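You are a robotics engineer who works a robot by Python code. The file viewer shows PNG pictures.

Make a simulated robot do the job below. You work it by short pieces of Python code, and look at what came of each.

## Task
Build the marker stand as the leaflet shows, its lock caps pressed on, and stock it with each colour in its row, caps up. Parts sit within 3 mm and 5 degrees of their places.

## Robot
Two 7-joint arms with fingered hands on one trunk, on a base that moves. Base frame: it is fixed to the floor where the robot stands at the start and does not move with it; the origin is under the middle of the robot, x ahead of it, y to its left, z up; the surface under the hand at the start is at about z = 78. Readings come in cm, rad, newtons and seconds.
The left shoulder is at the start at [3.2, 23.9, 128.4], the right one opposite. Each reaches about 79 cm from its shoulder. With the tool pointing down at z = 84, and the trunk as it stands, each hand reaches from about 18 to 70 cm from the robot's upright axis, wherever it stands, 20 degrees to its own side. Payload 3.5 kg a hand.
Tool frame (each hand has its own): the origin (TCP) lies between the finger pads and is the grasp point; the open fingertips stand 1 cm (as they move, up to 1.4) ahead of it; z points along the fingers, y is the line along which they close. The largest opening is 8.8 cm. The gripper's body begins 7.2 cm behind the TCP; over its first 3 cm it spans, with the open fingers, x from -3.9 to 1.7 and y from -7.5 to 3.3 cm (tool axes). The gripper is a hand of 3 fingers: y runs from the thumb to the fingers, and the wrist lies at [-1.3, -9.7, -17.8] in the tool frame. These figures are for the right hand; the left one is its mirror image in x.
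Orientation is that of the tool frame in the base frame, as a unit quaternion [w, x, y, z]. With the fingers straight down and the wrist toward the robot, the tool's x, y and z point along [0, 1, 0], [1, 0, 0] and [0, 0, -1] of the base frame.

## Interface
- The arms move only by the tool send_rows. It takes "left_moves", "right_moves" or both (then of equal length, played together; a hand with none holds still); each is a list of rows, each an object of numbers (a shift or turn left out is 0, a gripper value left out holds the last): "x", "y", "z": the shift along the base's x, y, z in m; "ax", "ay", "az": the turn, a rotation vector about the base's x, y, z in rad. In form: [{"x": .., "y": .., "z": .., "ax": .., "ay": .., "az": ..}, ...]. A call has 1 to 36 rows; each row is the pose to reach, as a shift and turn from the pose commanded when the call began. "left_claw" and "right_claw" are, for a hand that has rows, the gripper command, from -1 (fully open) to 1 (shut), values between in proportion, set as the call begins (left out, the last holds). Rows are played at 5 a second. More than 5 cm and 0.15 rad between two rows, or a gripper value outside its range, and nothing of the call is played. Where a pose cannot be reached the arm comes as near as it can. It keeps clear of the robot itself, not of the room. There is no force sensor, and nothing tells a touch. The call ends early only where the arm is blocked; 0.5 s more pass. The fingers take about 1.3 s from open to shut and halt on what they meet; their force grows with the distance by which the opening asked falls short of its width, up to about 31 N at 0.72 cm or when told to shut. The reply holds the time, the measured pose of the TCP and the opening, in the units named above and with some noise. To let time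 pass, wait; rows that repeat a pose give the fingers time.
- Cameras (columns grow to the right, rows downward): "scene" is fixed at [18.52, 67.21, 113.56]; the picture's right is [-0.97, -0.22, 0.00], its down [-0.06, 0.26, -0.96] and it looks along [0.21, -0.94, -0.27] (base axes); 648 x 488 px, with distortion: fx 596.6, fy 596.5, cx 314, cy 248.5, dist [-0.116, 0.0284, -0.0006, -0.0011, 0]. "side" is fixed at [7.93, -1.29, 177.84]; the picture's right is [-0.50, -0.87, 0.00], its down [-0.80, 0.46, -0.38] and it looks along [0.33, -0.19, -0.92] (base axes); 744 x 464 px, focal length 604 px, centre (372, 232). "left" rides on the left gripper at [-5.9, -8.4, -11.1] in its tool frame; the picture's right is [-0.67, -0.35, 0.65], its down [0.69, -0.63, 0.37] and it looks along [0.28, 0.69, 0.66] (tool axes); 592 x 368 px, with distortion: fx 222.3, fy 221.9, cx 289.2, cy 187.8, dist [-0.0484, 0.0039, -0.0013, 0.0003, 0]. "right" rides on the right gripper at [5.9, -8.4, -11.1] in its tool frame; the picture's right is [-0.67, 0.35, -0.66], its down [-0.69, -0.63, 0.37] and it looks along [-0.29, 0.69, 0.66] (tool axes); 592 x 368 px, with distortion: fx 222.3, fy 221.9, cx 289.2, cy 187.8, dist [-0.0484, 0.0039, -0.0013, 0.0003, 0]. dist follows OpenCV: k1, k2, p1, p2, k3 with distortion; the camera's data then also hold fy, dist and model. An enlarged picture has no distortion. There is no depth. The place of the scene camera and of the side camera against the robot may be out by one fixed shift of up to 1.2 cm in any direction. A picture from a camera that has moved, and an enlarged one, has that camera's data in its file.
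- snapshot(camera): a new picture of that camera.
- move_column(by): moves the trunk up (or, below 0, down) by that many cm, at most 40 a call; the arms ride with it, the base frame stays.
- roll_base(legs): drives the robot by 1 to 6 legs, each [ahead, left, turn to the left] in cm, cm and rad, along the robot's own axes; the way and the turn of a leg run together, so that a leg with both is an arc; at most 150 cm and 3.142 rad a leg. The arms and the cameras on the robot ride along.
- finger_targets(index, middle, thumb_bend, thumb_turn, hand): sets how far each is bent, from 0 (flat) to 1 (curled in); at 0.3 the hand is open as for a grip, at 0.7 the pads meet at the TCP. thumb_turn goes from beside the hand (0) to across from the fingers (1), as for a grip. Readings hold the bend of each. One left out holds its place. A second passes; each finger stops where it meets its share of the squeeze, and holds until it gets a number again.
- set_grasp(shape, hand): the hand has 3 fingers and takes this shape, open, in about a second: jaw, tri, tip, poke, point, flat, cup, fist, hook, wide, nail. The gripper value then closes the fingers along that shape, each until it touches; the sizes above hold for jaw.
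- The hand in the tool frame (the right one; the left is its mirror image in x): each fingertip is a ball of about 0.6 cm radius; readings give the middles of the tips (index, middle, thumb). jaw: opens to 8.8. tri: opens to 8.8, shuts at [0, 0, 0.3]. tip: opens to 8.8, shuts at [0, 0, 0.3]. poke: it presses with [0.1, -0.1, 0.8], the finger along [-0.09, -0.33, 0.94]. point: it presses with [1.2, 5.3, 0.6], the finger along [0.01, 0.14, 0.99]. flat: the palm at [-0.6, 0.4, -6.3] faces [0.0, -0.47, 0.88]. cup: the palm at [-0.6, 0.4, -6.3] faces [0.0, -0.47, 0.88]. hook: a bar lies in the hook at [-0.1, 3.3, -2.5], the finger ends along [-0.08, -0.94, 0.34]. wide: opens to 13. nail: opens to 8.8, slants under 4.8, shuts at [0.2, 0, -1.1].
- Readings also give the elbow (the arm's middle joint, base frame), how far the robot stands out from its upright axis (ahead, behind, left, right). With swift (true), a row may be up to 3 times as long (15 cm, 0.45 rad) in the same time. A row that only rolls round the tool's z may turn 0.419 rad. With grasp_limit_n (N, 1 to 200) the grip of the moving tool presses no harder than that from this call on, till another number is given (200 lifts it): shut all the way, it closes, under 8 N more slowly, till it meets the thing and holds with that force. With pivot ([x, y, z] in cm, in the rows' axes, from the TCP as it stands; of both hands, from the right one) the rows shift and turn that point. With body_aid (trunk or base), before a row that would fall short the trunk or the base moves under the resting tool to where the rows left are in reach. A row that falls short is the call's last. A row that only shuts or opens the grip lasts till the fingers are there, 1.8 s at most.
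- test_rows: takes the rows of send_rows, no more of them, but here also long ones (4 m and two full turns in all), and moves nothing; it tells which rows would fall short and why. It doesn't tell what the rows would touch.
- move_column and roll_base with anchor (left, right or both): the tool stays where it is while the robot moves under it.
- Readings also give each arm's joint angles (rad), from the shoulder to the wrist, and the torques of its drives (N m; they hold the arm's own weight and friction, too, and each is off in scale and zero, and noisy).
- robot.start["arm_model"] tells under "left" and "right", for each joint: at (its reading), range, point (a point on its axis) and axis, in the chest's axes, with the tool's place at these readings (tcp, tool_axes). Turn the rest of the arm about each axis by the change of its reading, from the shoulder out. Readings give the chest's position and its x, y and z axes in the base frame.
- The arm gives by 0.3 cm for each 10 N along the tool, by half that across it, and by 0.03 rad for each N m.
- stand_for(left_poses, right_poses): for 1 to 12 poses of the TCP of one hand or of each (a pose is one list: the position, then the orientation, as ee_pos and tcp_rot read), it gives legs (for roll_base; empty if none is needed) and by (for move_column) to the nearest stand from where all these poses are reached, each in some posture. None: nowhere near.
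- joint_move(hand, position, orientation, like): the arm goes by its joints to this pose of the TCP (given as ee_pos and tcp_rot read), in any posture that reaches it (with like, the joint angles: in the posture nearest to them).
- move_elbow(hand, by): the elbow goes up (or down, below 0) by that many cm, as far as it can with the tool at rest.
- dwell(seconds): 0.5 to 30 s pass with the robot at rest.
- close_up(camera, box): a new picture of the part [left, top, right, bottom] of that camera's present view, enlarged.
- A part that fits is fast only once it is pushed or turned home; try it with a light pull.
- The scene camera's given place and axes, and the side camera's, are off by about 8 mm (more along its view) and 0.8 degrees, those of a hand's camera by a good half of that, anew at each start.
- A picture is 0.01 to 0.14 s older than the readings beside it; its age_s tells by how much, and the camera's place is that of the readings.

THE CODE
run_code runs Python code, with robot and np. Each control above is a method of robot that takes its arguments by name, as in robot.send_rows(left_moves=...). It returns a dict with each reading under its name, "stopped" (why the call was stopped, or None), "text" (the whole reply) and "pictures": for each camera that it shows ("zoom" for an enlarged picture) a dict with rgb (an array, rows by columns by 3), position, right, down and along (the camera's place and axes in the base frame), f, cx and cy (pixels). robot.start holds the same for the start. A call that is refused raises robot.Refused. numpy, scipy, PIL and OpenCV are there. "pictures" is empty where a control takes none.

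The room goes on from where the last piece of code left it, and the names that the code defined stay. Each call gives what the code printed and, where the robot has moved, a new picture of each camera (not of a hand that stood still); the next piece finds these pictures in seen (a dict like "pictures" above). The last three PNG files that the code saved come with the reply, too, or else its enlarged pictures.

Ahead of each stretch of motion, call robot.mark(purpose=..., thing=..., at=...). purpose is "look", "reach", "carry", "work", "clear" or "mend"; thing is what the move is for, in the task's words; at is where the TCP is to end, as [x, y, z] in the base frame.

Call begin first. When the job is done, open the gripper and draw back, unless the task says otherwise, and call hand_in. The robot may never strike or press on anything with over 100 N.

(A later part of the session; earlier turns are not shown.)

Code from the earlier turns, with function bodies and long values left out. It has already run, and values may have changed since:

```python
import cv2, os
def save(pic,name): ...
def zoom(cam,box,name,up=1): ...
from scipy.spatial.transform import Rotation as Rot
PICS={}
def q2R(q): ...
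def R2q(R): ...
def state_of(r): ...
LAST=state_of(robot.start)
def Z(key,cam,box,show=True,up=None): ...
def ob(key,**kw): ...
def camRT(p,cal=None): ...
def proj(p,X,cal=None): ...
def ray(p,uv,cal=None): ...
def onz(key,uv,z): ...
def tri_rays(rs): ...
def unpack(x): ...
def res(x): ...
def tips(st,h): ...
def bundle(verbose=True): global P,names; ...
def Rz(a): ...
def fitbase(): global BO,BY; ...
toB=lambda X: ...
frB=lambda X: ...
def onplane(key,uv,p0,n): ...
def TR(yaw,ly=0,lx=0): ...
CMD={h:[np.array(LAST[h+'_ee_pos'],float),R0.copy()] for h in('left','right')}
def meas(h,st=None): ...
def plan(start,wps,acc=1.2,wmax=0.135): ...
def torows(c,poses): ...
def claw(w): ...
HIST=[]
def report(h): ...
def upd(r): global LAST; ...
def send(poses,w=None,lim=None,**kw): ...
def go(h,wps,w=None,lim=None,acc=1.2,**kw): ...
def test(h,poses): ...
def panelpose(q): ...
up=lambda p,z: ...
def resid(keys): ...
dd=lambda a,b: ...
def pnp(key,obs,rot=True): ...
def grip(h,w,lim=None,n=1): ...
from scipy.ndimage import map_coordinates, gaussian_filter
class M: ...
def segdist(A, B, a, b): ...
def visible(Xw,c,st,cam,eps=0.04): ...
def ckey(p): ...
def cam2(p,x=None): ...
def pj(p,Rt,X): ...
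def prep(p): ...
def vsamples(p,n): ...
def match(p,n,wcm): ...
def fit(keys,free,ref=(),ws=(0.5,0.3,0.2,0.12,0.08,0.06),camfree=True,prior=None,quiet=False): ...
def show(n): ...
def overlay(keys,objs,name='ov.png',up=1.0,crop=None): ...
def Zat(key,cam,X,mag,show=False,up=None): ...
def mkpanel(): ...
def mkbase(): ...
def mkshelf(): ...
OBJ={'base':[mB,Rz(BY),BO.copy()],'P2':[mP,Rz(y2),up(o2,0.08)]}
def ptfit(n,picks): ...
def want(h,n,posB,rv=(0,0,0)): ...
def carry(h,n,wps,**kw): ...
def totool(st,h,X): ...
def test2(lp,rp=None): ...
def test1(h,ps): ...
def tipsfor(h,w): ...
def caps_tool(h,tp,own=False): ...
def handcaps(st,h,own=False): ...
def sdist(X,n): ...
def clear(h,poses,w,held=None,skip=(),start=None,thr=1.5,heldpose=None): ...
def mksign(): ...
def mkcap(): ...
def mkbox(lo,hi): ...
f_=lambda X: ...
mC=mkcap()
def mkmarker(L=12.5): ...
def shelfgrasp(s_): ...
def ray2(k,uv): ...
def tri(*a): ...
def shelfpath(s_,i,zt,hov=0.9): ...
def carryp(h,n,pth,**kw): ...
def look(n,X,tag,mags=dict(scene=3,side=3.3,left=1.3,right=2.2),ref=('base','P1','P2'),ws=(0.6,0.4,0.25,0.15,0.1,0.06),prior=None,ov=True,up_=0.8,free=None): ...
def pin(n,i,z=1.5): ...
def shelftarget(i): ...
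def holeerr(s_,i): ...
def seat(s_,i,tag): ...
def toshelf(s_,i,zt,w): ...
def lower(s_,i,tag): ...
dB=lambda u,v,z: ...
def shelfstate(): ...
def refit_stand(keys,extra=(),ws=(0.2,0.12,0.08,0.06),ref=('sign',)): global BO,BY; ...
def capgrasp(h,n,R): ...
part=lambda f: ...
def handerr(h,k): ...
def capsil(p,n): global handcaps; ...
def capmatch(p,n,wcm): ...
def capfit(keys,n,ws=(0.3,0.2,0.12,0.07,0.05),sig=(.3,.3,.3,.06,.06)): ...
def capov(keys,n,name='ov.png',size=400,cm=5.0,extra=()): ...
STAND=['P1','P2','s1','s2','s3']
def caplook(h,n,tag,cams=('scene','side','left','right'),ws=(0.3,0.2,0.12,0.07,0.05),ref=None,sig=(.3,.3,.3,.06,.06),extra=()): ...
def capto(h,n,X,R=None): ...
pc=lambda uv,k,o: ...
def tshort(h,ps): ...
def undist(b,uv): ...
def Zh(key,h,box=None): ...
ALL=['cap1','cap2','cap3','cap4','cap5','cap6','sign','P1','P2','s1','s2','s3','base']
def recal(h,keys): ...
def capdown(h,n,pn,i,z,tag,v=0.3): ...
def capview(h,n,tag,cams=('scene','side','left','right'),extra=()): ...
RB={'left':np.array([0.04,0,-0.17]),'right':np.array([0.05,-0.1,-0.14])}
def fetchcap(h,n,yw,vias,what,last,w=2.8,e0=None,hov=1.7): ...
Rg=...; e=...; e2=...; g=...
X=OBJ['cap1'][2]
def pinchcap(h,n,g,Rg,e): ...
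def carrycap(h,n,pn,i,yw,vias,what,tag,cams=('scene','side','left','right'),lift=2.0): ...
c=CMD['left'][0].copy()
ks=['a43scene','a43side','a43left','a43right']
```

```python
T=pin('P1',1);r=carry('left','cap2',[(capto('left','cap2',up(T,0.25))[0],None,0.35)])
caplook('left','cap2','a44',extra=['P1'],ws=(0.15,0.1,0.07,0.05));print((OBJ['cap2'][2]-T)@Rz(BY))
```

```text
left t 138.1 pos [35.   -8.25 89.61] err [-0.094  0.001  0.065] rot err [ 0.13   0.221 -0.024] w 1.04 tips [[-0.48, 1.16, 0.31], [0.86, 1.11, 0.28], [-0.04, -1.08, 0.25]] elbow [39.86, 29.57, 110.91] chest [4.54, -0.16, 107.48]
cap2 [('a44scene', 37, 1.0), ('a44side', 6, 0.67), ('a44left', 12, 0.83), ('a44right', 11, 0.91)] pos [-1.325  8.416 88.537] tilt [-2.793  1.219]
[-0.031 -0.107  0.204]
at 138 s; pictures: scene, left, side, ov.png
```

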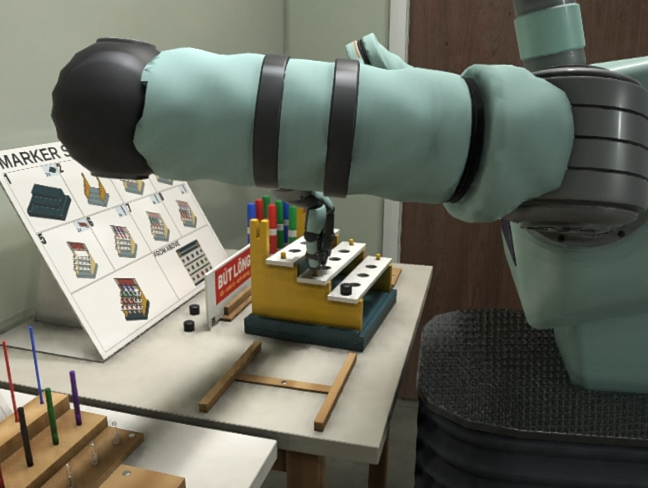

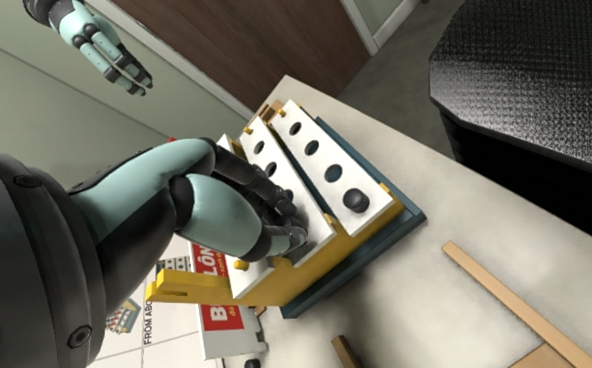

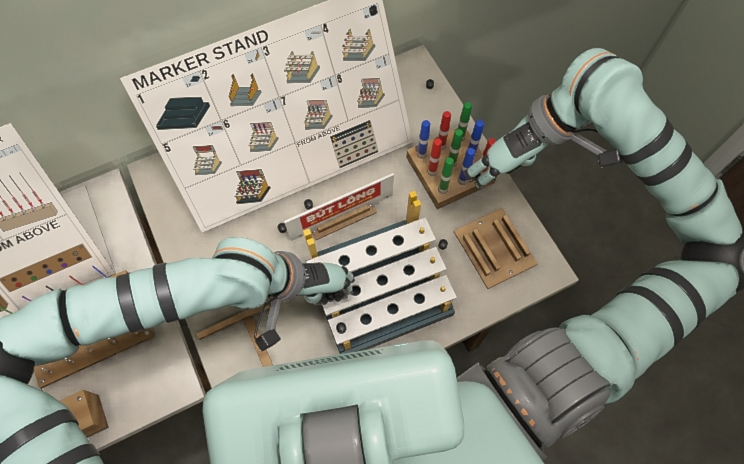

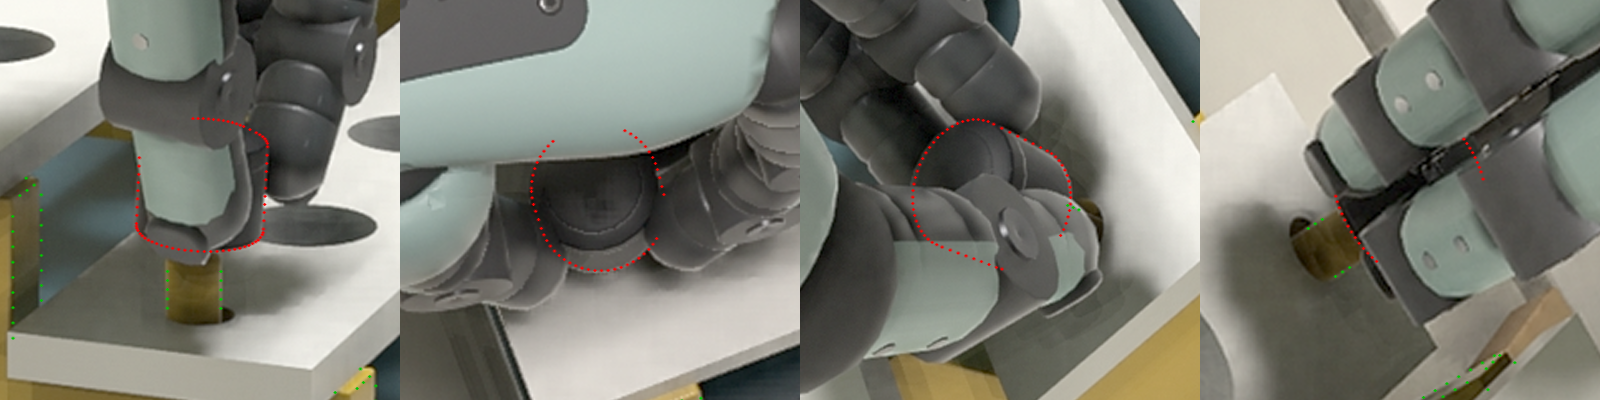

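```python
def capseat(h,n,pn,i,tag,what,gain=0.75,z=-0.8):
    T=pin(pn,i);m,R,t=OBJ[n];d=T-t;c=CMD[h][0].copy()
    robot.mark(purpose='work',thing=what,at=[float(x) for x in c+[d[0],d[1],d[2]+z]])
    a=c+[gain*d[0],gain*d[1],d[2]+min(0.15,-d[2])]
    carryp(h,n,[(a,CMD[h][1])]+plan((a,CMD[h][1]),[(np.array([a[0],a[1],c[2]+d[2]+z]),None,0.25)]))
    print('torques',LAST[h+'_joint torques'],HIST[-2][h+'_joint torques'])
    OBJ[n]=[mC,np.eye(3),up(T,max(z,-0.85))];capview(h,n,tag,extra=[pn])
capseat('left','cap2','P1',1,'a45','second lock cap',z=-0.72)
```

```text
left t 139.6 pos [34.99 -8.23 88.79] err [-0.138 -0.055  0.169] rot err [ 0.13   0.221 -0.024] w 1.01 tips [[-0.48, 1.16, 0.31], [1.05, 1.1, 0.33], [-0.07, -1.11, 0.24]] elbow [39.75, 29.95, 110.37] chest [4.53, -0.16, 107.48]
torques [10.96, 4.01, 5.59, -0.18, 0.02, 0.33, -0.07] [11.26, 3.65, 5.86, -0.47, 0.09, 0.21, -0.1]
at 140 s; pictures: scene, left, side, ov.png
```

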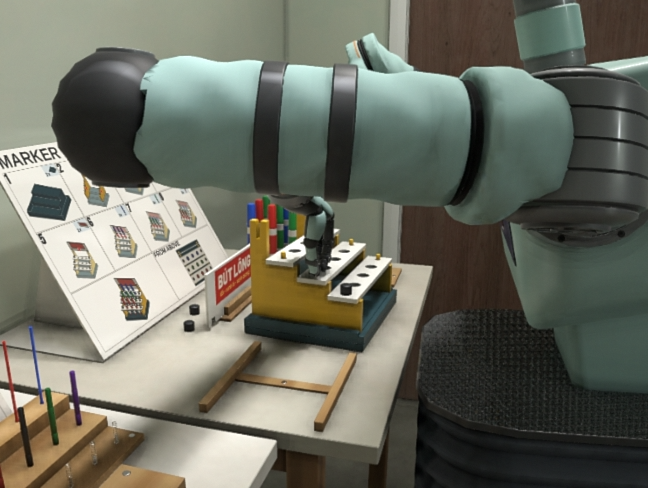

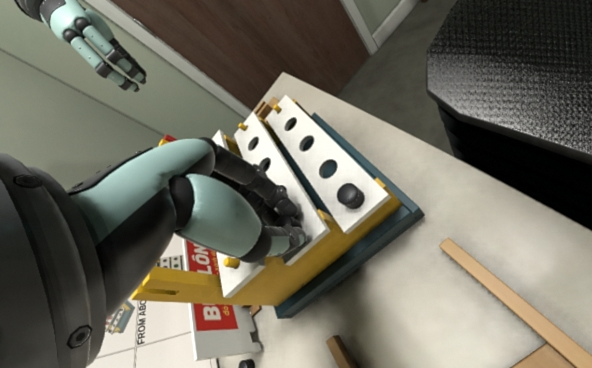

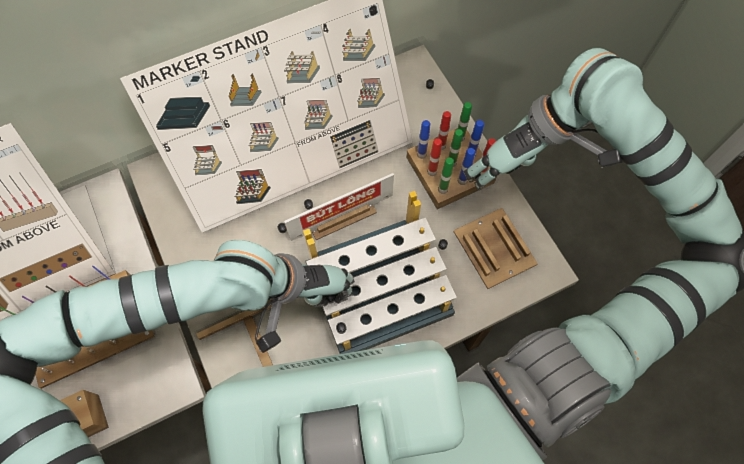

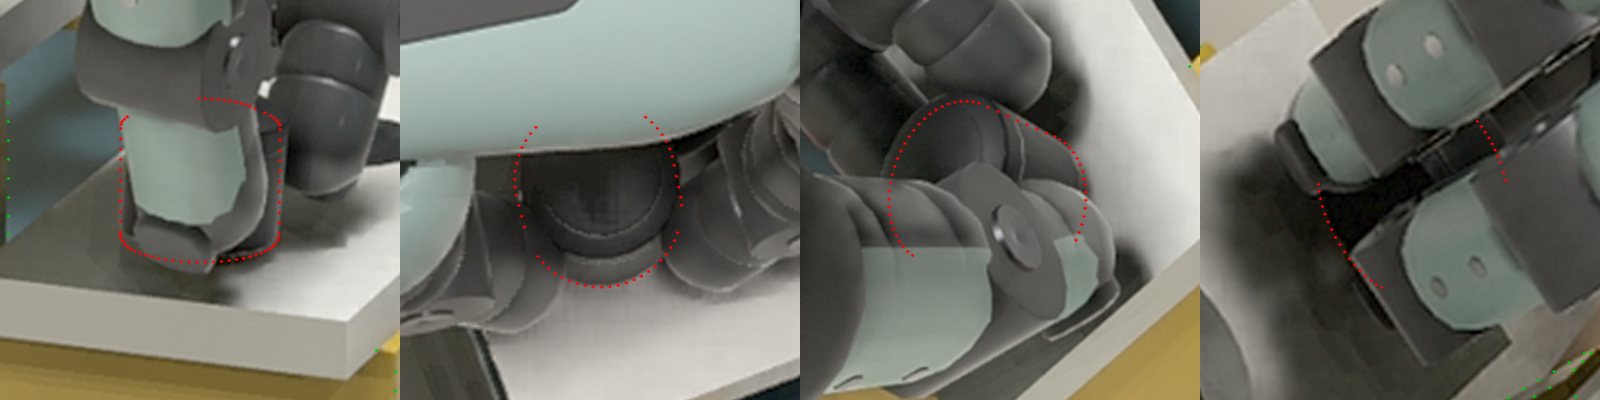

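```python
def capgrasp(h,n,R):
    sg=1 if h=='right' else -1
    return up(OBJ[n][2],0.85)-R@np.array([-0.04*sg,0.08,0.28])
OBJ['cap2'][2]=up(pin('P1',1),-0.83)
c=CMD['left'][0].copy()
g,Rg,e,e2=fetchcap('left','cap3',-80,[(up(c,6.0),None,2.0,2.5),(np.array([43.5,-5.0,97.0]),TR(-90),3.0,3),(np.array([53.8,-7.4,94.5]),TR(-80),3.0,4)],'third lock cap','second lock cap',e0=[-0.25,0,-0.03])
```

```text
rows 17 clearances {('hand', 's1'): (1.14, 0, 'seg5'), ('hand', 'cap2'): (0.98, 0, 'seg5'), ('hand', 'P1'): (1.05, 4, 'seg6'), ('hand', 'sign'): (0.89, 16, 'seg14')}
every row is in reac
left t 141.3 pos [34.99 -8.28 88.83] err [-0.138 -0.105  0.159] rot err [ 0.13   0.221 -0.024] w 2.91 tips [[-0.48, 2.0, 0.31], [0.92, 1.95, 0.3], [0.0, -2.16, 0.2]] elbow [39.78, 29.65, 110.12] chest [4.53, -0.16, 107.48]
left t 145.0 pos [53.41 -7.68 81.02] err [-0.428  0.012  0.123] rot err [ 0.218  0.134 -0.016] w 2.92 tips [[-0.48, 2.0, 0.31], [0.92, 1.95, 0.3], [0.0, -2.16, 0.2]] elbow [40.0, 27.67, 104.34] chest [4.53, -0.07, 107.07]
inliers [('Hf', 'P2', 6, 0.33)]
 cam left [ 0.226  0.051 -0.084] [ 0.044  0.089 -0.039]
hand error [-0.247 -0.031 -0.026] reading error [-0.428  0.012  0.123]
at 145 s; pictures: scene, left, side, ov.png
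```

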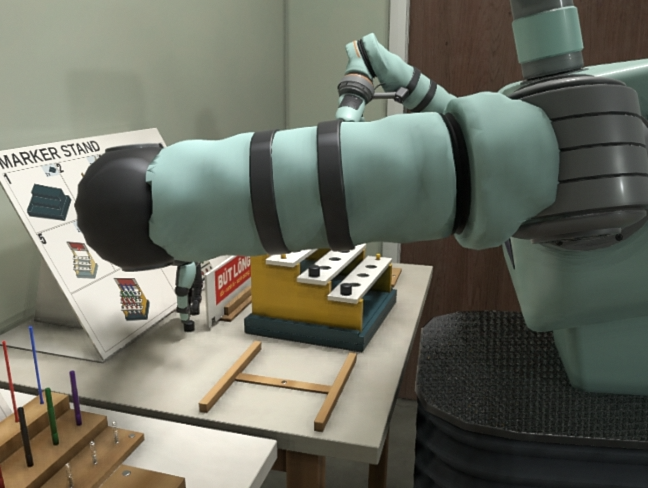

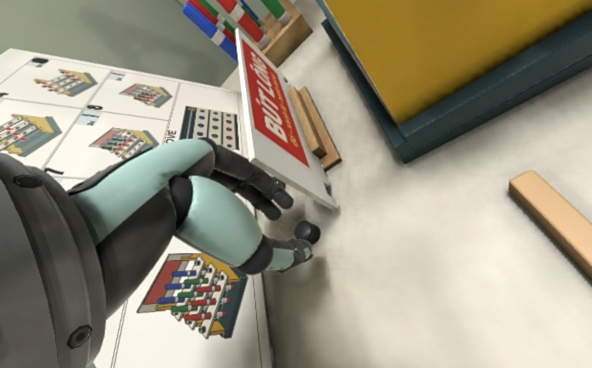

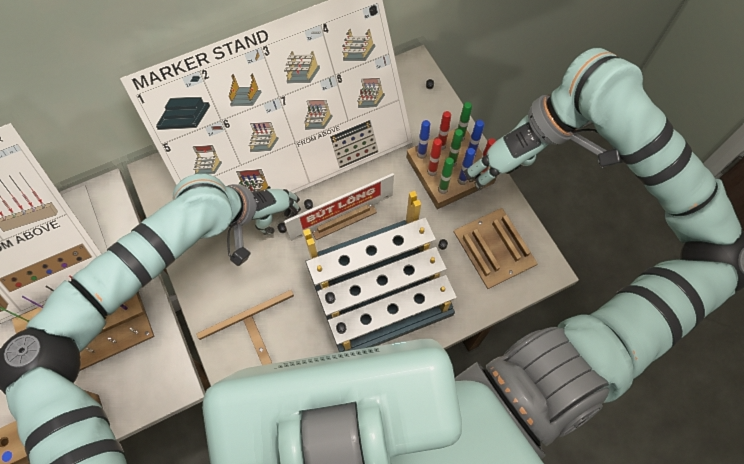

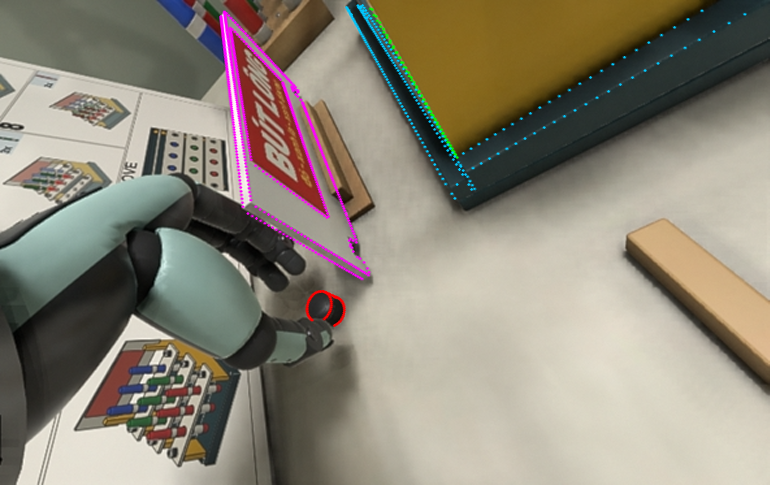

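```python
def capsearch(keys,n,rng=0.45):
    g_=np.arange(-rng,rng+.01,0.05);Gd=np.stack(np.meshgrid(g_,g_,g_,indexing='ij'),-1).reshape(-1,3);S=np.zeros(len(Gd));m,R,t=OBJ[n]
    for k in keys:
        p=PICS[k];Xl,uv,nr,sc=capsil(p,n)
        if len(Xl)<3: continue
        y=gaussian_filter(np.sqrt(p['rgb'].max(2).astype(float)+4),0.7);Rt=cam2(p);sh=pj(p,Rt,t+Gd)[0]-pj(p,Rt,t[None])[0]
        Q=uv[None]+sh[:,None];d=max(1.3,0.05*sc);f=lambda Q:map_coordinates(y,[Q[...,1]-.5,Q[...,0]-.5],order=1,mode='nearest')
        i_,o_,i2=f(Q-nr*d),f(Q+nr*d),f(Q-nr*d*3);S+=(np.clip(o_-i_,-1,1.6)*(i_<8.5)-0.25*np.clip(i2-7.5,0,3)).sum(1)
    S-=20*(Gd**2).sum(1);j=S.argmax();print('search',Gd[j],S[j]);OBJ[n]=[m,R,t+Gd[j]]
def caplook(h,n,tag,cams=('scene','side','left','right'),ws=(0.1,0.07,0.05),ref=None,sig=(.15,.15,.15,.05,.05),extra=(),rng=0.45):
    X=up(OBJ[n][2],0.3);keys=[]
    for c in cams:
        if c in('left','right'):
            Zat(tag+c+'w',c,X,1.3 if c==h else 2.2);fit([tag+c+'w'],[],ref or STAND,ws=(0.35,0.2,0.12,0.08,0.06),quiet=True)
        Zat(tag+c,c,X,3.5 if c==h else 6);keys.append(tag+c)
    capsearch(keys,n,rng);capfit(keys,n,ws,sig);capov(keys,n,extra=extra,cm=4);return keys
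pinchcap('left','cap3',g,Rg,0.7*e+0.3*e2)
c=CMD['left'][0].copy()
carrycap('left','cap3','P1',2,-98,[(np.array([c[0]+0.1,c[1]+0.3,93.5]),None,2.6,4),(np.array([45,-6.8,97.6]),TR(-92),2.6,3),(up(pin('P1',2),6.3)+dB(-0.5,0.3,0),TR(-98),2.2,2)],'third lock cap','a46')
```

```text
left t 146.0 pos [53.66 -7.81 79.27] err [-0.217 -0.136  0.07 ] rot err [ 0.218  0.134 -0.016] w 2.92 tips [[-0.48, 2.0, 0.31], [0.92, 1.95, 0.3], [0.0, -2.16, 0.2]] elbow [39.88, 27.25, 102.87] chest [4.52, -0.07, 107.07]
left t 147.7 pos [53.65 -7.83 79.3 ] err [-0.227 -0.156  0.1  ] rot err [ 0.218  0.134 -0.016] w 1.3 tips [[-0.52, 1.16, 0.28], [0.94, 0.97, 0.33], [0.05, -1.27, 0.13]] elbow [40.03, 27.22, 102.85] chest [4.52, -0.07, 107.07]
rows 19 clearances {('hand', 'sign'): (1.25, 0, 'seg14'), ('held', 'P1'): (0.84, 18), ('hand', 'P1'): (0.77, 18, 'seg5')}
every row is in reac
left t 152.0 pos [39.7  -9.15 92.27] err [-0.314 -0.158  0.108] rot err [ 0.     0.    -0.147] w 1.16 tips [[-0.52, 1.16, 0.28], [0.88, 0.85, 0.27], [0.05, -1.27, 0.13]] elbow [40.25, 29.34, 111.46] chest [4.6, -0.16, 106.95]
search [ 0.2 -0.1 -0.1] 246.96568453468075
cap3 [('a46scene', 66, 0.95), ('a46side', 13, 1.0), ('a46left', 12, 0.67), ('a46right', 67, 0.78)] pos [ 3.395  8.489 90.941] tilt [-2.006 -2.239]
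cap vs pin [ 0.188 -0.053  0.601]
at 152 s; pictures: scene, left, side, ov.png
```

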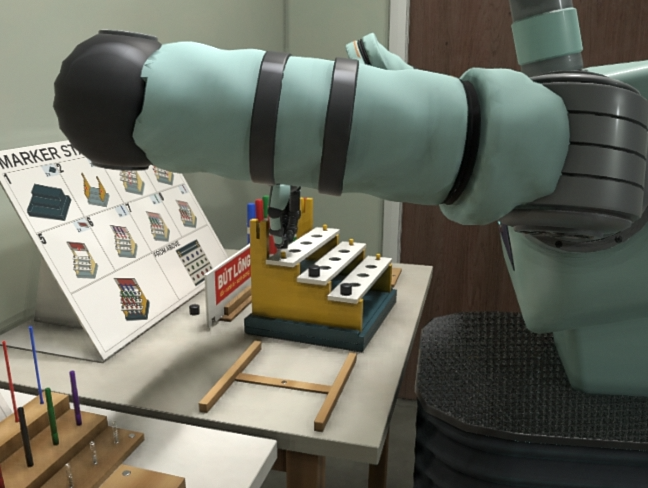

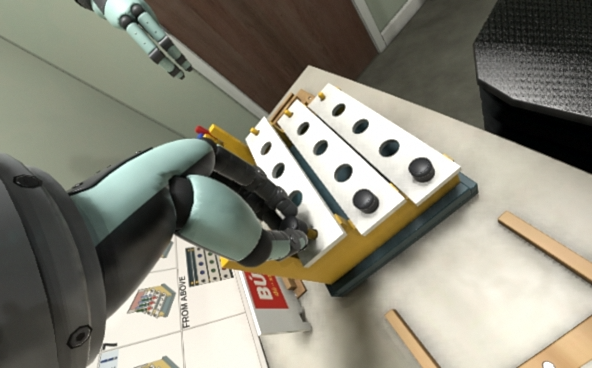

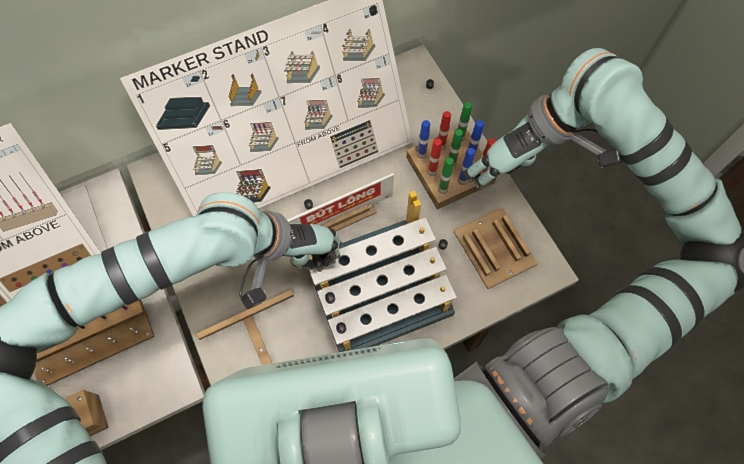

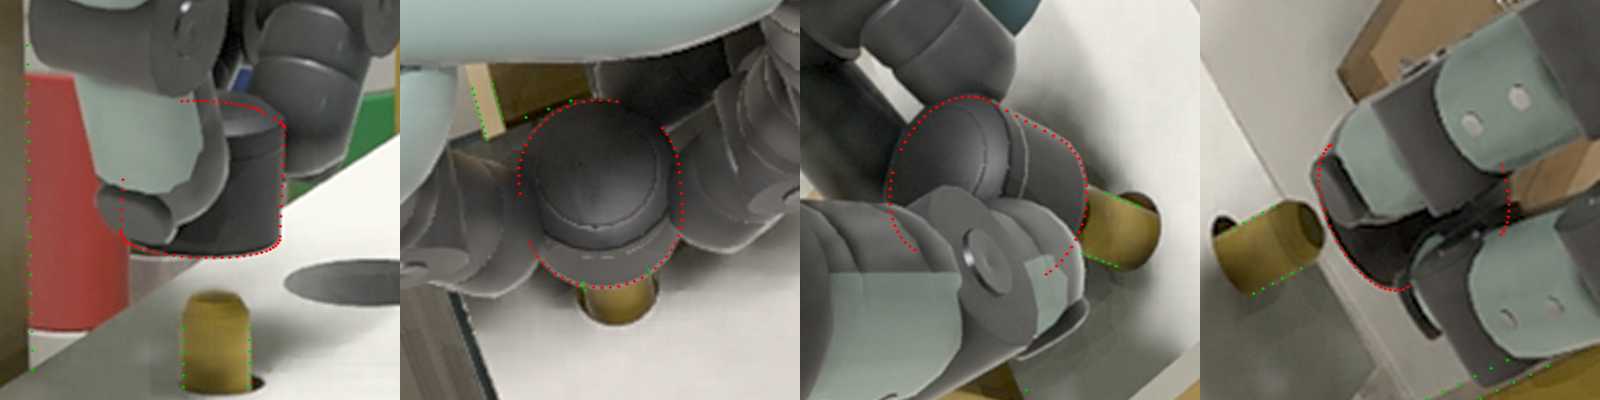

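```python
def capfinish(h,n,pn,i,tag,what,keys=None,cams=('scene','side','left','right')):
    T=pin(pn,i)
    if keys: capfit(keys,n,(0.1,0.07,0.05),(.15,.15,.15,.15,.15))
    e=OBJ[n][2]-T
    if np.linalg.norm(e[:2])>0.1:
        carry(h,n,[(capto(h,n,up(T,0.25))[0],None,0.35)])
        caplook(h,n,tag,extra=[pn],rng=0.2,cams=cams);os.replace('ov.png','ov0.png');e=OBJ[n][2]-T;print('cap vs pin',e@Rz(BY))
    if np.linalg.norm(e[:2])<0.16: capseat(h,n,pn,i,tag+'s',what,z=-0.75)
capfinish('left','cap3','P1',2,'a47','third lock cap',keys=['a46scene','a46side','a46left','a46right'])
```

```text
cap3 [('a46scene', 65, 0.95), ('a46side', 12, 1.0), ('a46left', 15, 0.67), ('a46right', 65, 0.83)] pos [ 3.403  8.506 90.942] tilt [-2.727 -3.088]
left t 152.7 pos [39.64 -9.11 92.04] err [-0.185 -0.181  0.23 ] rot err [ 0.114 -0.008 -0.147] w 1.16 tips [[-0.52, 1.16, 0.28], [0.88, 0.85, 0.27], [0.05, -1.27, 0.13]] elbow [39.95, 29.32, 111.46] chest [4.61, -0.17, 106.95]
search [ 0.05 -0.   -0.05] 271.0529911618939
cap3 [('a47scene', 54, 1.0), ('a47side', 7, 1.0), ('a47left', 14, 0.79), ('a47right', 52, 0.77)] pos [ 3.221  8.512 90.544] tilt [-3.377 -1.618]
cap vs pin [ 0.014 -0.03   0.204]
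left t 154.1 pos [39.56 -8.93 91.06] err [-0.258 -0.025  0.204] rot err [ 0.     0.    -0.024] w 1.17 tips [[-0.52, 1.16, 0.28], [0.91, 0.95, 0.09], [0.05, -1.27, 0.13]] elbow [40.08, 29.17, 110.83] chest [4.62, -0.17, 106.95]
torques [11.42, 3.7, 5.6, 0.04, 0.19, 0.28, -0.11] [11.86, 3.64, 6.22, -0.67, 0.11, 0.29, -0.11]
at 154 s; pictures: scene, left, side, ov0.png, ov.png
```

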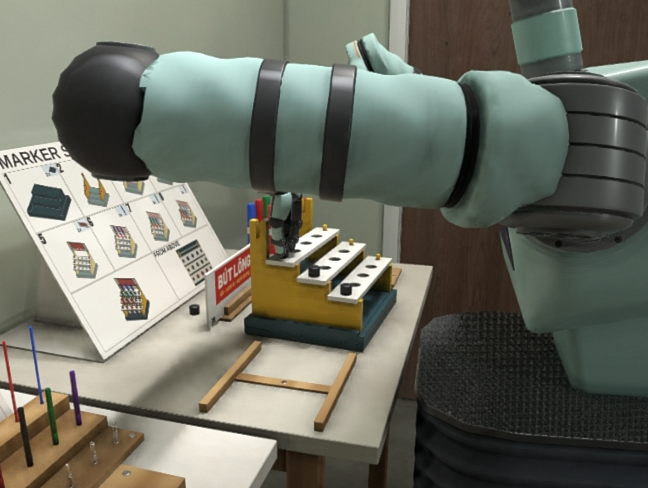

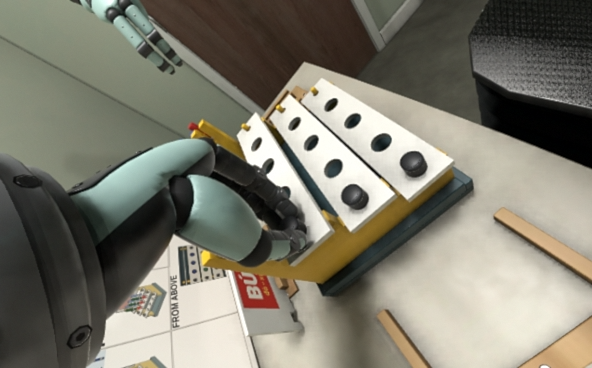

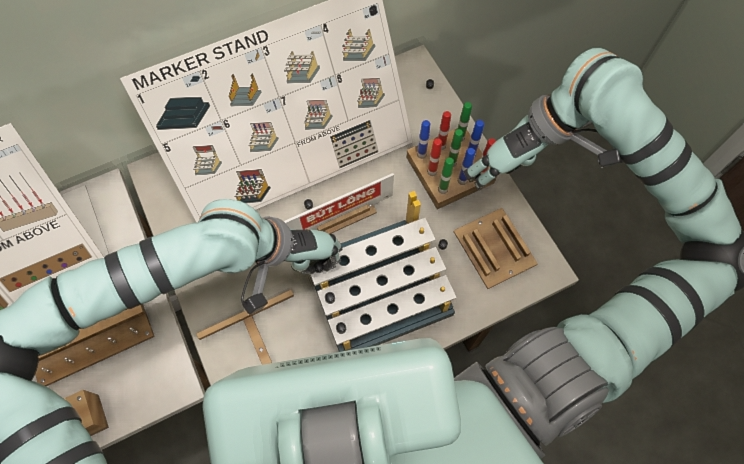

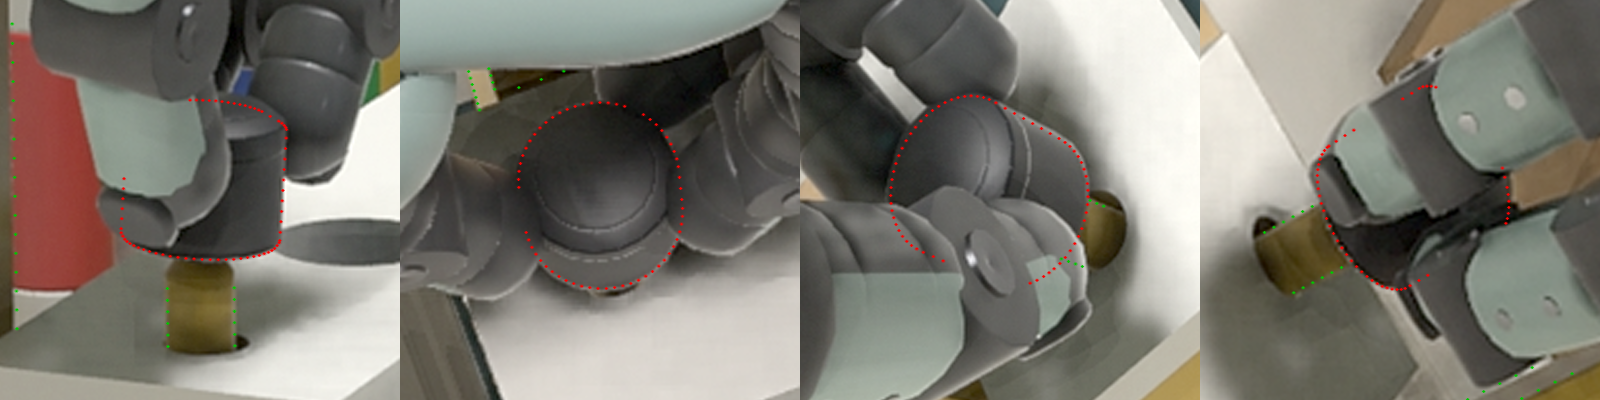

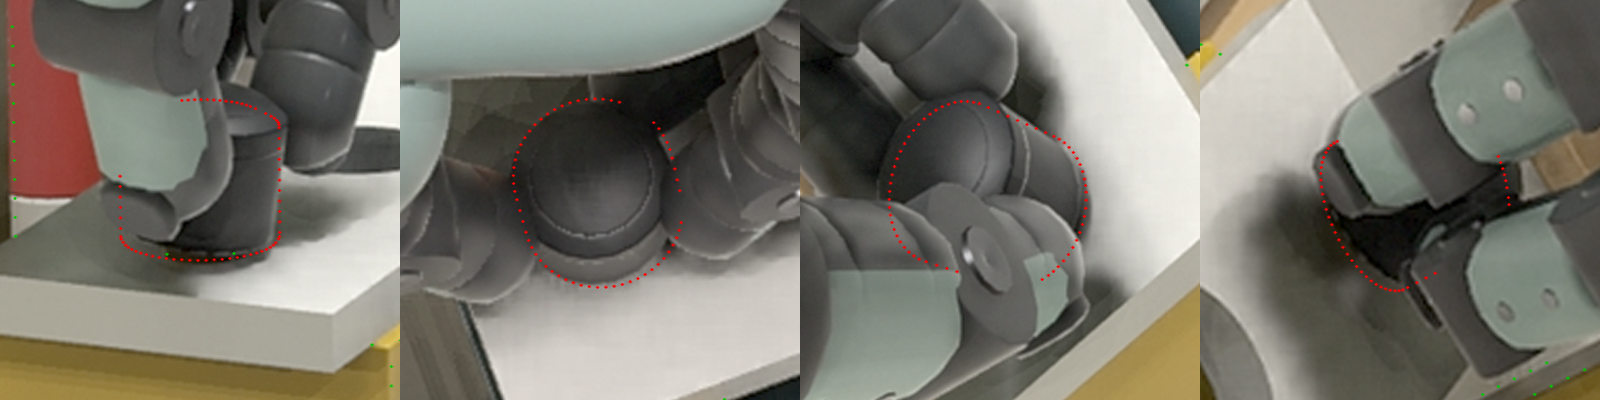

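```python
c=CMD['left'][0].copy();Rc=CMD['left'][1];OBJ['cap3'][2]=up(pin('P1',2),-0.83)
robot.mark(purpose='clear',thing='third lock cap',at=[float(x) for x in up(c,4)+dB(-1.5,0,0)])
rel=[(up(c,0.02),Rc),(up(c,0.05),Rc)]
r=send({'left':rel+plan(rel[-1],[(up(c,2.0)+dB(-0.2,0,0),None,1.2,0.8),(up(c,4)+dB(-1.5,0,0),TR(-108),1.5)])},{'left':2.8},lim=200)
robot.mark(purpose='reach',thing='lock caps',at=[float(x) for x in up(pin('P1',2),1.3)])
r=robot.set_grasp(shape='poke',hand='left');upd(r);report('left');print(LAST['left_bend'])
X=pin('P1',1);Zat('C48','scene',X,4.5,True,up=1.3);Zat('R48w','right',X,2.2);fit(['R48w'],[],STAND,ws=(0.3,0.15,0.08),quiet=True);Zat('R48','right',X,5,True,up=1.5);Zat('S48','side',X,6);Zat('L48w','left',X,1.3);fit(['L48w'],[],STAND,ws=(0.3,0.15,0.08),quiet=True);Zat('L48','left',X,2)
for n,i in(('cap1',0),('cap2',1),('cap3',2)):
    capfit(['C48','R48','S48','L48'],n,(0.15,0.1,0.07,0.05),(.15,.15,.15,.1,.1));print((OBJ[n][2]-pin('P1',i))@Rz(BY))
```

```text
left t 156.9 pos [37.99 -8.55 94.94] err [-0.342  0.146  0.084] rot err [ 0.095 -0.131 -0.058] w 2.69 tips [[-0.53, 1.95, 0.47], [1.03, 1.99, 0.38], [0.02, -2.11, 0.16]] elbow [40.04, 28.98, 112.37] chest [4.6, -0.18, 106.95]
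left t 158.5 pos [38.01 -8.54 94.92] err [-0.322  0.156  0.064] rot err [-0.113  0.018  0.168] w 0.01 tips [[0.0, 1.14, 0.55], [0.6, -0.24, -3.43], [-2.93, 3.46, -2.68]] elbow [40.04, 28.98, 112.37] chest [4.61, -0.17, 106.95]
[0.6, 0.89, 0.0, 0.04]
cap1 [('C48', 148, 0.78), ('R48', 162, 0.9), ('S48', 121, 1.0), ('L48', 137, 1.0)] pos [-5.823  8.527 85.511] tilt [-0.226  0.562]
[-0.027  0.023 -0.825]
cap2 [('C48', 143, 0.83), ('R48', 164, 0.86), ('S48', 123, 1.0), ('L48', 138, 0.99)] pos [-1.299  8.552 87.514] tilt [-0.045  0.711]
[-0.005  0.029 -0.819]
cap3 [('C48', 151, 0.91), ('R48', 161, 0.83), ('S48', 43, 0.95), ('L48', 118, 0.99)] pos [ 3.21   8.57  89.506] tilt [-0.667 -0.538]
[ 0.003  0.028 -0.834]
at 159 s; pictures: scene, left, side, C48.png, R48.png
```

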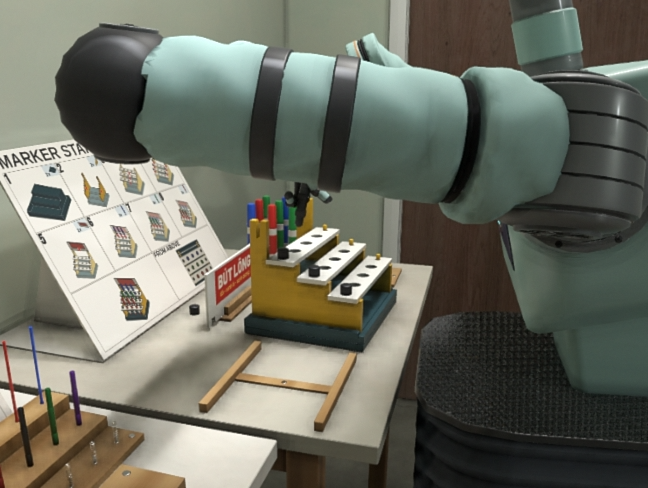

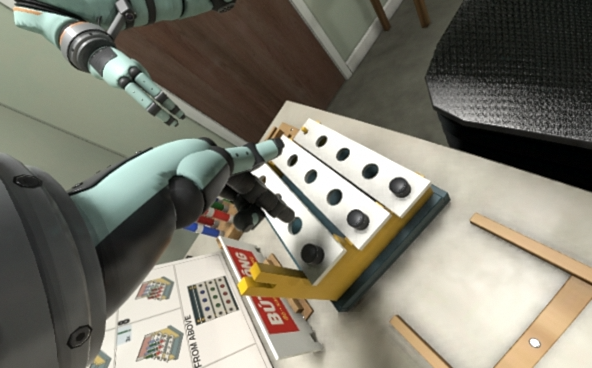

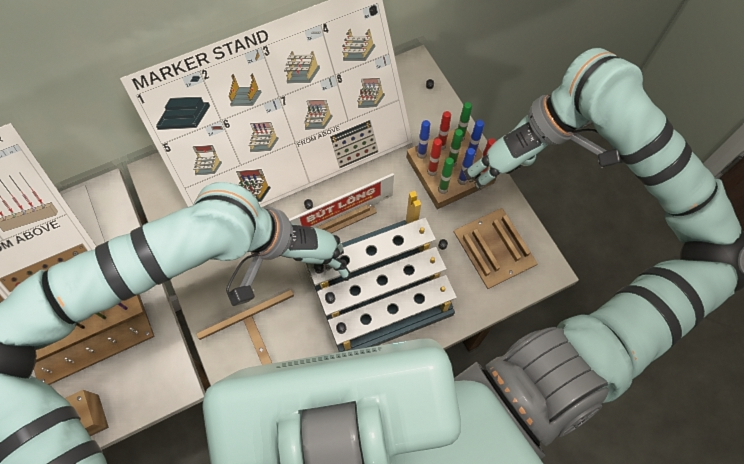

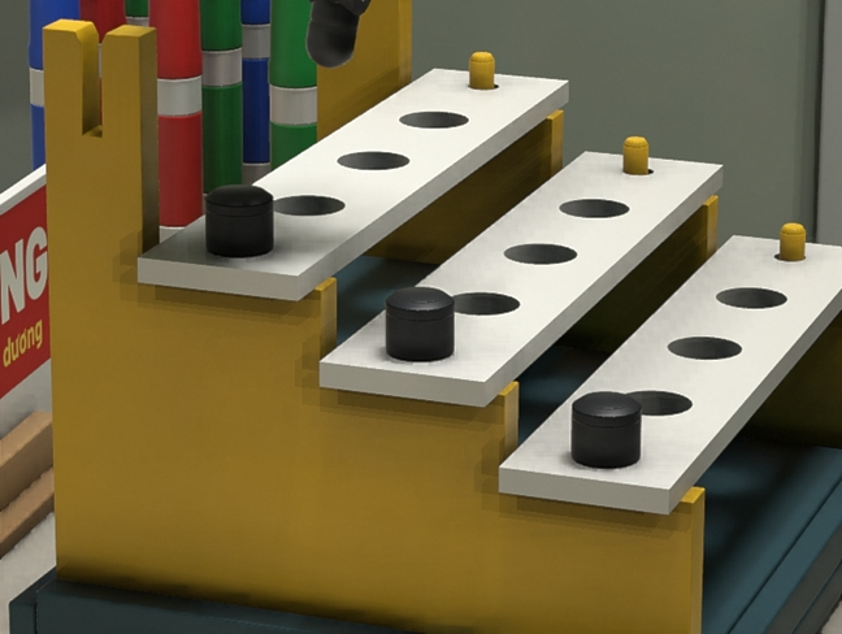

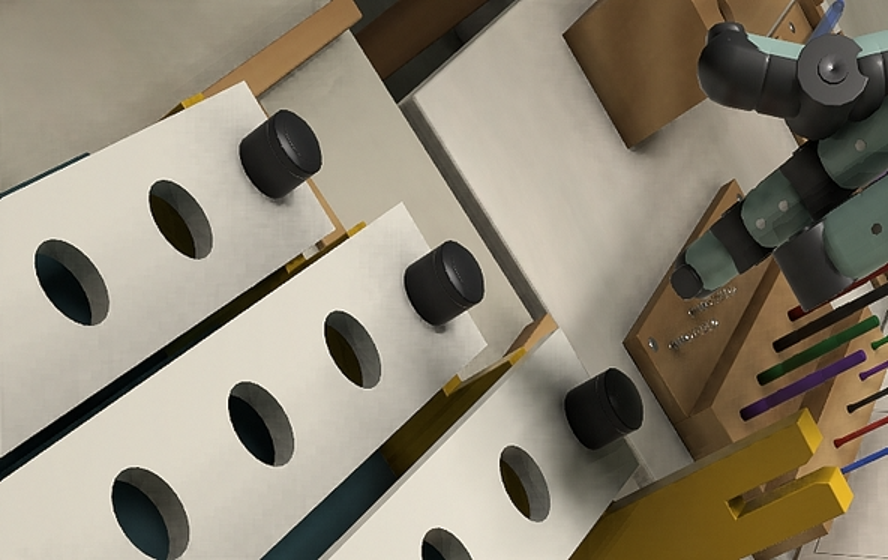

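```python
Xt,er=tri(('C48',(332,45)),('R48',(694,277)));tp=np.array(LAST['left_fingertips'][0]);print(Xt,er,'model',CMD['left'][0]+CMD['left'][1]@tp)
e=handerr('left','L48w')
# force from the joint torques, through the arm model
AM=robot.start['arm_model']
def jac(h,st):
    a=AM[h];q=np.array(st[h+'_joint angles']);Tr,Tt=np.eye(3),np.zeros(3);Ps=[];Ax=[]
    for j in range(7):
        p=Tr@a['point'][j]+Tt;ax=Tr@np.array(a['axis'][j]);Ps.append(p);Ax.append(ax);D=Rot.from_rotvec(ax/np.linalg.norm(ax)*(q[j]-a['at'][j])).as_matrix();Tr=D@Tr;Tt=D@(Tt-p)+p
    tcp=Tr@a['tcp']+Tt;C=np.array(st['chest axes']).T
    return np.array([C@np.cross(ax,(tcp-p)/100) for p,ax in zip(Ps,Ax)])
def force(h,s0,s1=None):
    s1=s1 or LAST;return -np.linalg.lstsq(jac(h,s1),np.array(s1[h+'_joint torques'])-np.array(s0[h+'_joint torques']),rcond=None)[0]
Rp=TR(-118);top=up(OBJ['cap3'][2],1.35+0.6);tc=top-Rp@tp-e
r=go('left',[(up(tc,0.9),Rp,1.2,0.6),(up(tc,0.1),Rp,0.5)]);s0=LAST
robot.mark(purpose='work',thing='lock caps',at=[float(x) for x in up(tc,-0.8)])
r=go('left',[(up(tc,-0.5),Rp,0.25)]);print('force',force('left',s0))
X=top;Zat('C49','scene',X,6,True,up=1.2);Zat('R49','right',X,5,True,up=1.3)
```

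```text
[37.771 -9.967 94.238] [0.019, 0.019] model [37.98  -9.78  94.306]
hand error [-0.32  -0.02  -0.162] reading error [-0.322  0.156  0.064]
left t 160.0 pos [40.5  -8.02 92.28] err [-0.124 -0.068  0.012] rot err [ 0.334 -0.083 -0.017] w 0.01 tips [[-0.01, 0.98, 0.46], [0.64, -0.31, -3.92], [-2.71, 3.42, -2.58]] elbow [40.51, 28.32, 109.03] chest [4.62, -0.17, 106.95]
left t 161.1 pos [40.27 -7.91 91.94] err [-0.354  0.042  0.272] rot err [ 0.195 -0.167 -0.017] w 0.01 tips [[-0.09, 0.71, 0.42], [0.64, -0.31, -3.92], [-2.38, 3.6, -2.56]] elbow [40.21, 28.48, 108.64] chest [4.57, -0.16, 106.96]
force [-0.866  1.505  4.347]
at 162 s; pictures: scene, left, side, C49.png, R49.png
```

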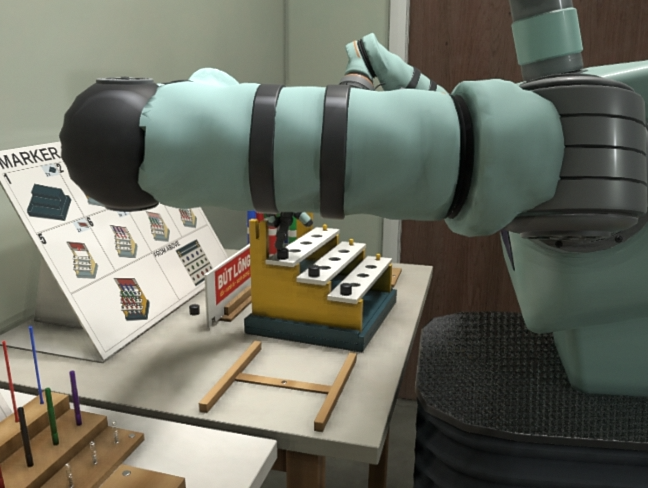

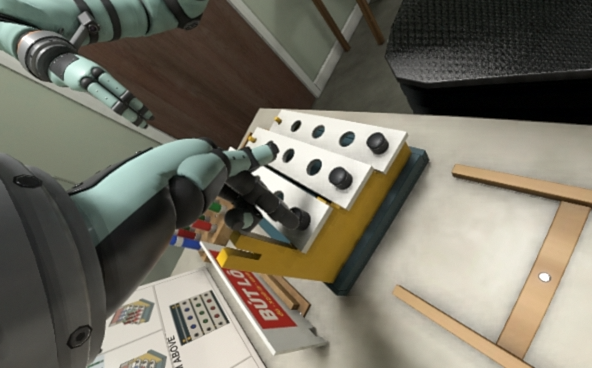

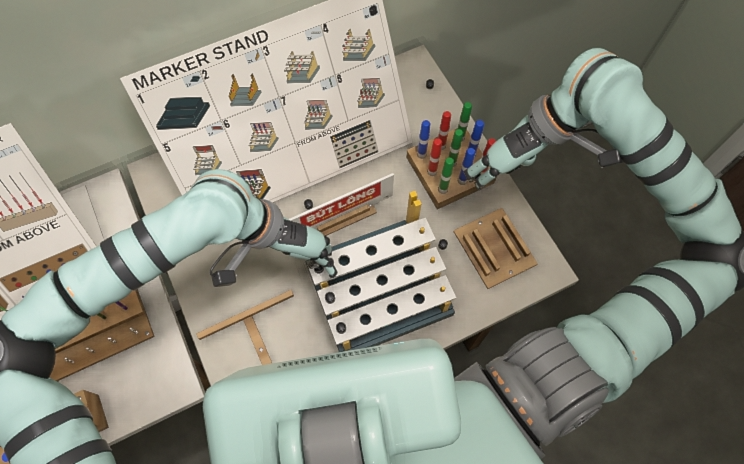

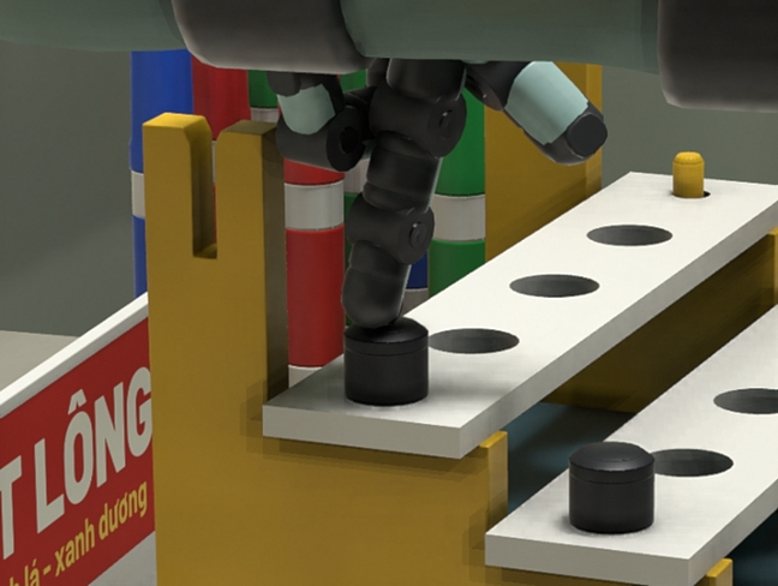

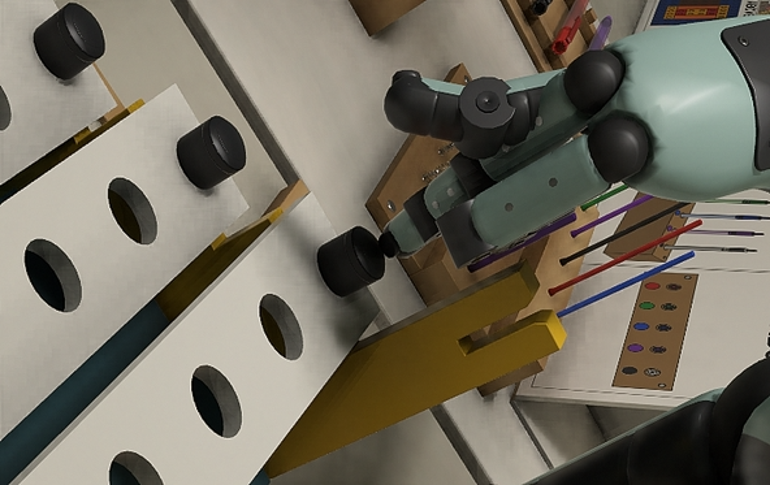

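```python
r=go('left',[(up(tc,0.3)+Rp@np.array([0,0.6,0]),Rp,0.5)])
r=robot.dwell(seconds=1.5);upd(r);report('left');print(LAST['left_bend'],LAST['left_shape'])
Zat('C50','scene',X,6,True,up=1.0)
```

```text
left t 162.7 pos [40.   -8.53 92.59] err [-0.342 -0.048  0.122] rot err [ 0.306 -0.194 -0.017] w 0.01 tips [[-0.08, 0.59, 0.41], [0.64, -0.31, -3.92], [-2.38, 3.6, -2.56]] elbow [40.33, 27.89, 109.16] chest [4.61, -0.17, 106.95]
left t 164.2 pos [40.01 -8.52 92.59] err [-0.332 -0.038  0.122] rot err [ 0.306 -0.194 -0.017] w 0.01 tips [[-0.08, 0.59, 0.41], [0.64, -0.31, -3.92], [-2.38, 3.6, -2.56]] elbow [40.33, 27.89, 109.16] chest [4.61, -0.17, 106.95]
[0.65, 0.93, 0.0, 0.06] poke
at 164 s; pictures: scene, left, side, C50.png
```

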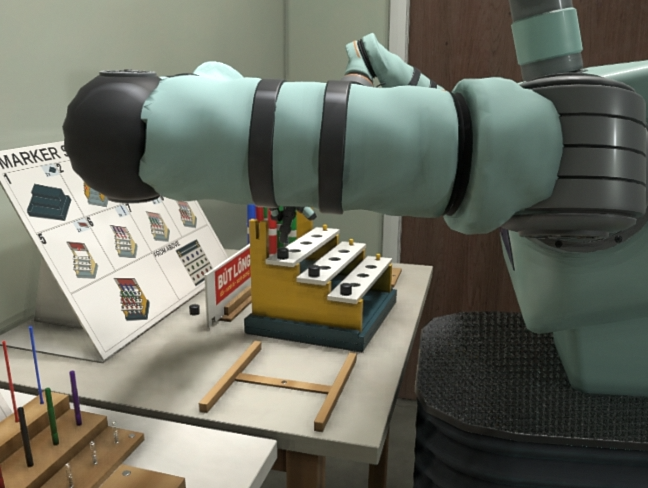

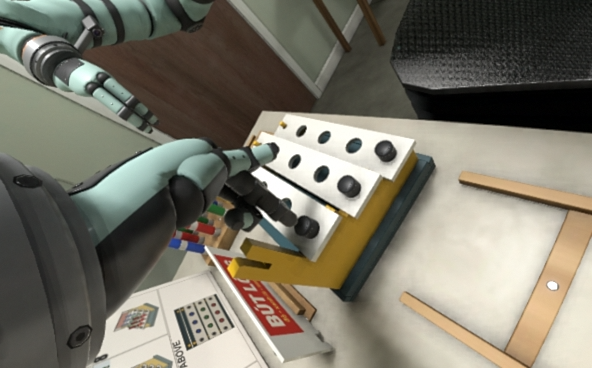

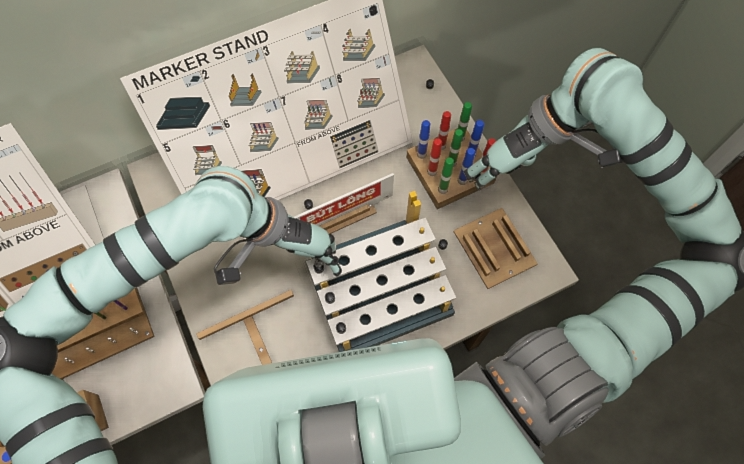

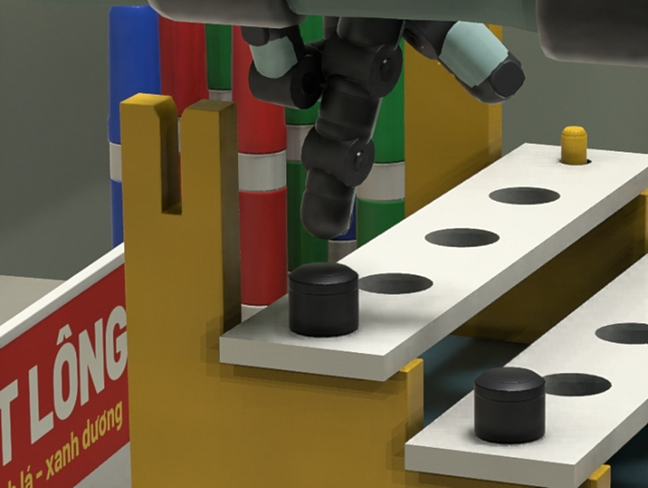

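```python
tp=np.array(LAST['left_fingertips'][0]);e=np.array([-0.3,-0.02,-0.05]);s0=LAST
tc=top-Rp@tp-e;print(tc-CMD['left'][0])
r=go('left',[(up(tc,0.1),Rp,0.4,0.05),(up(tc,-1.1),Rp,0.3)]);print('force',force('left',s0))
Zat('C51','scene',X,6,True,up=1.0)
```

```text
[ 0.074  0.007 -0.552]
left t 165.9 pos [40.04 -8.68 91.8 ] err [-0.376 -0.205  0.984] rot err [-0.306  0.194  0.122] w 0.01 tips [[-0.12, 0.33, 0.27], [0.64, -0.31, -3.92], [-2.38, 3.6, -2.56]] elbow [40.47, 27.96, 108.38] chest [4.33, -0.28, 106.81]
force [-1.445 -5.687 19.298]
at 166 s; pictures: scene, left, side, C51.png
```

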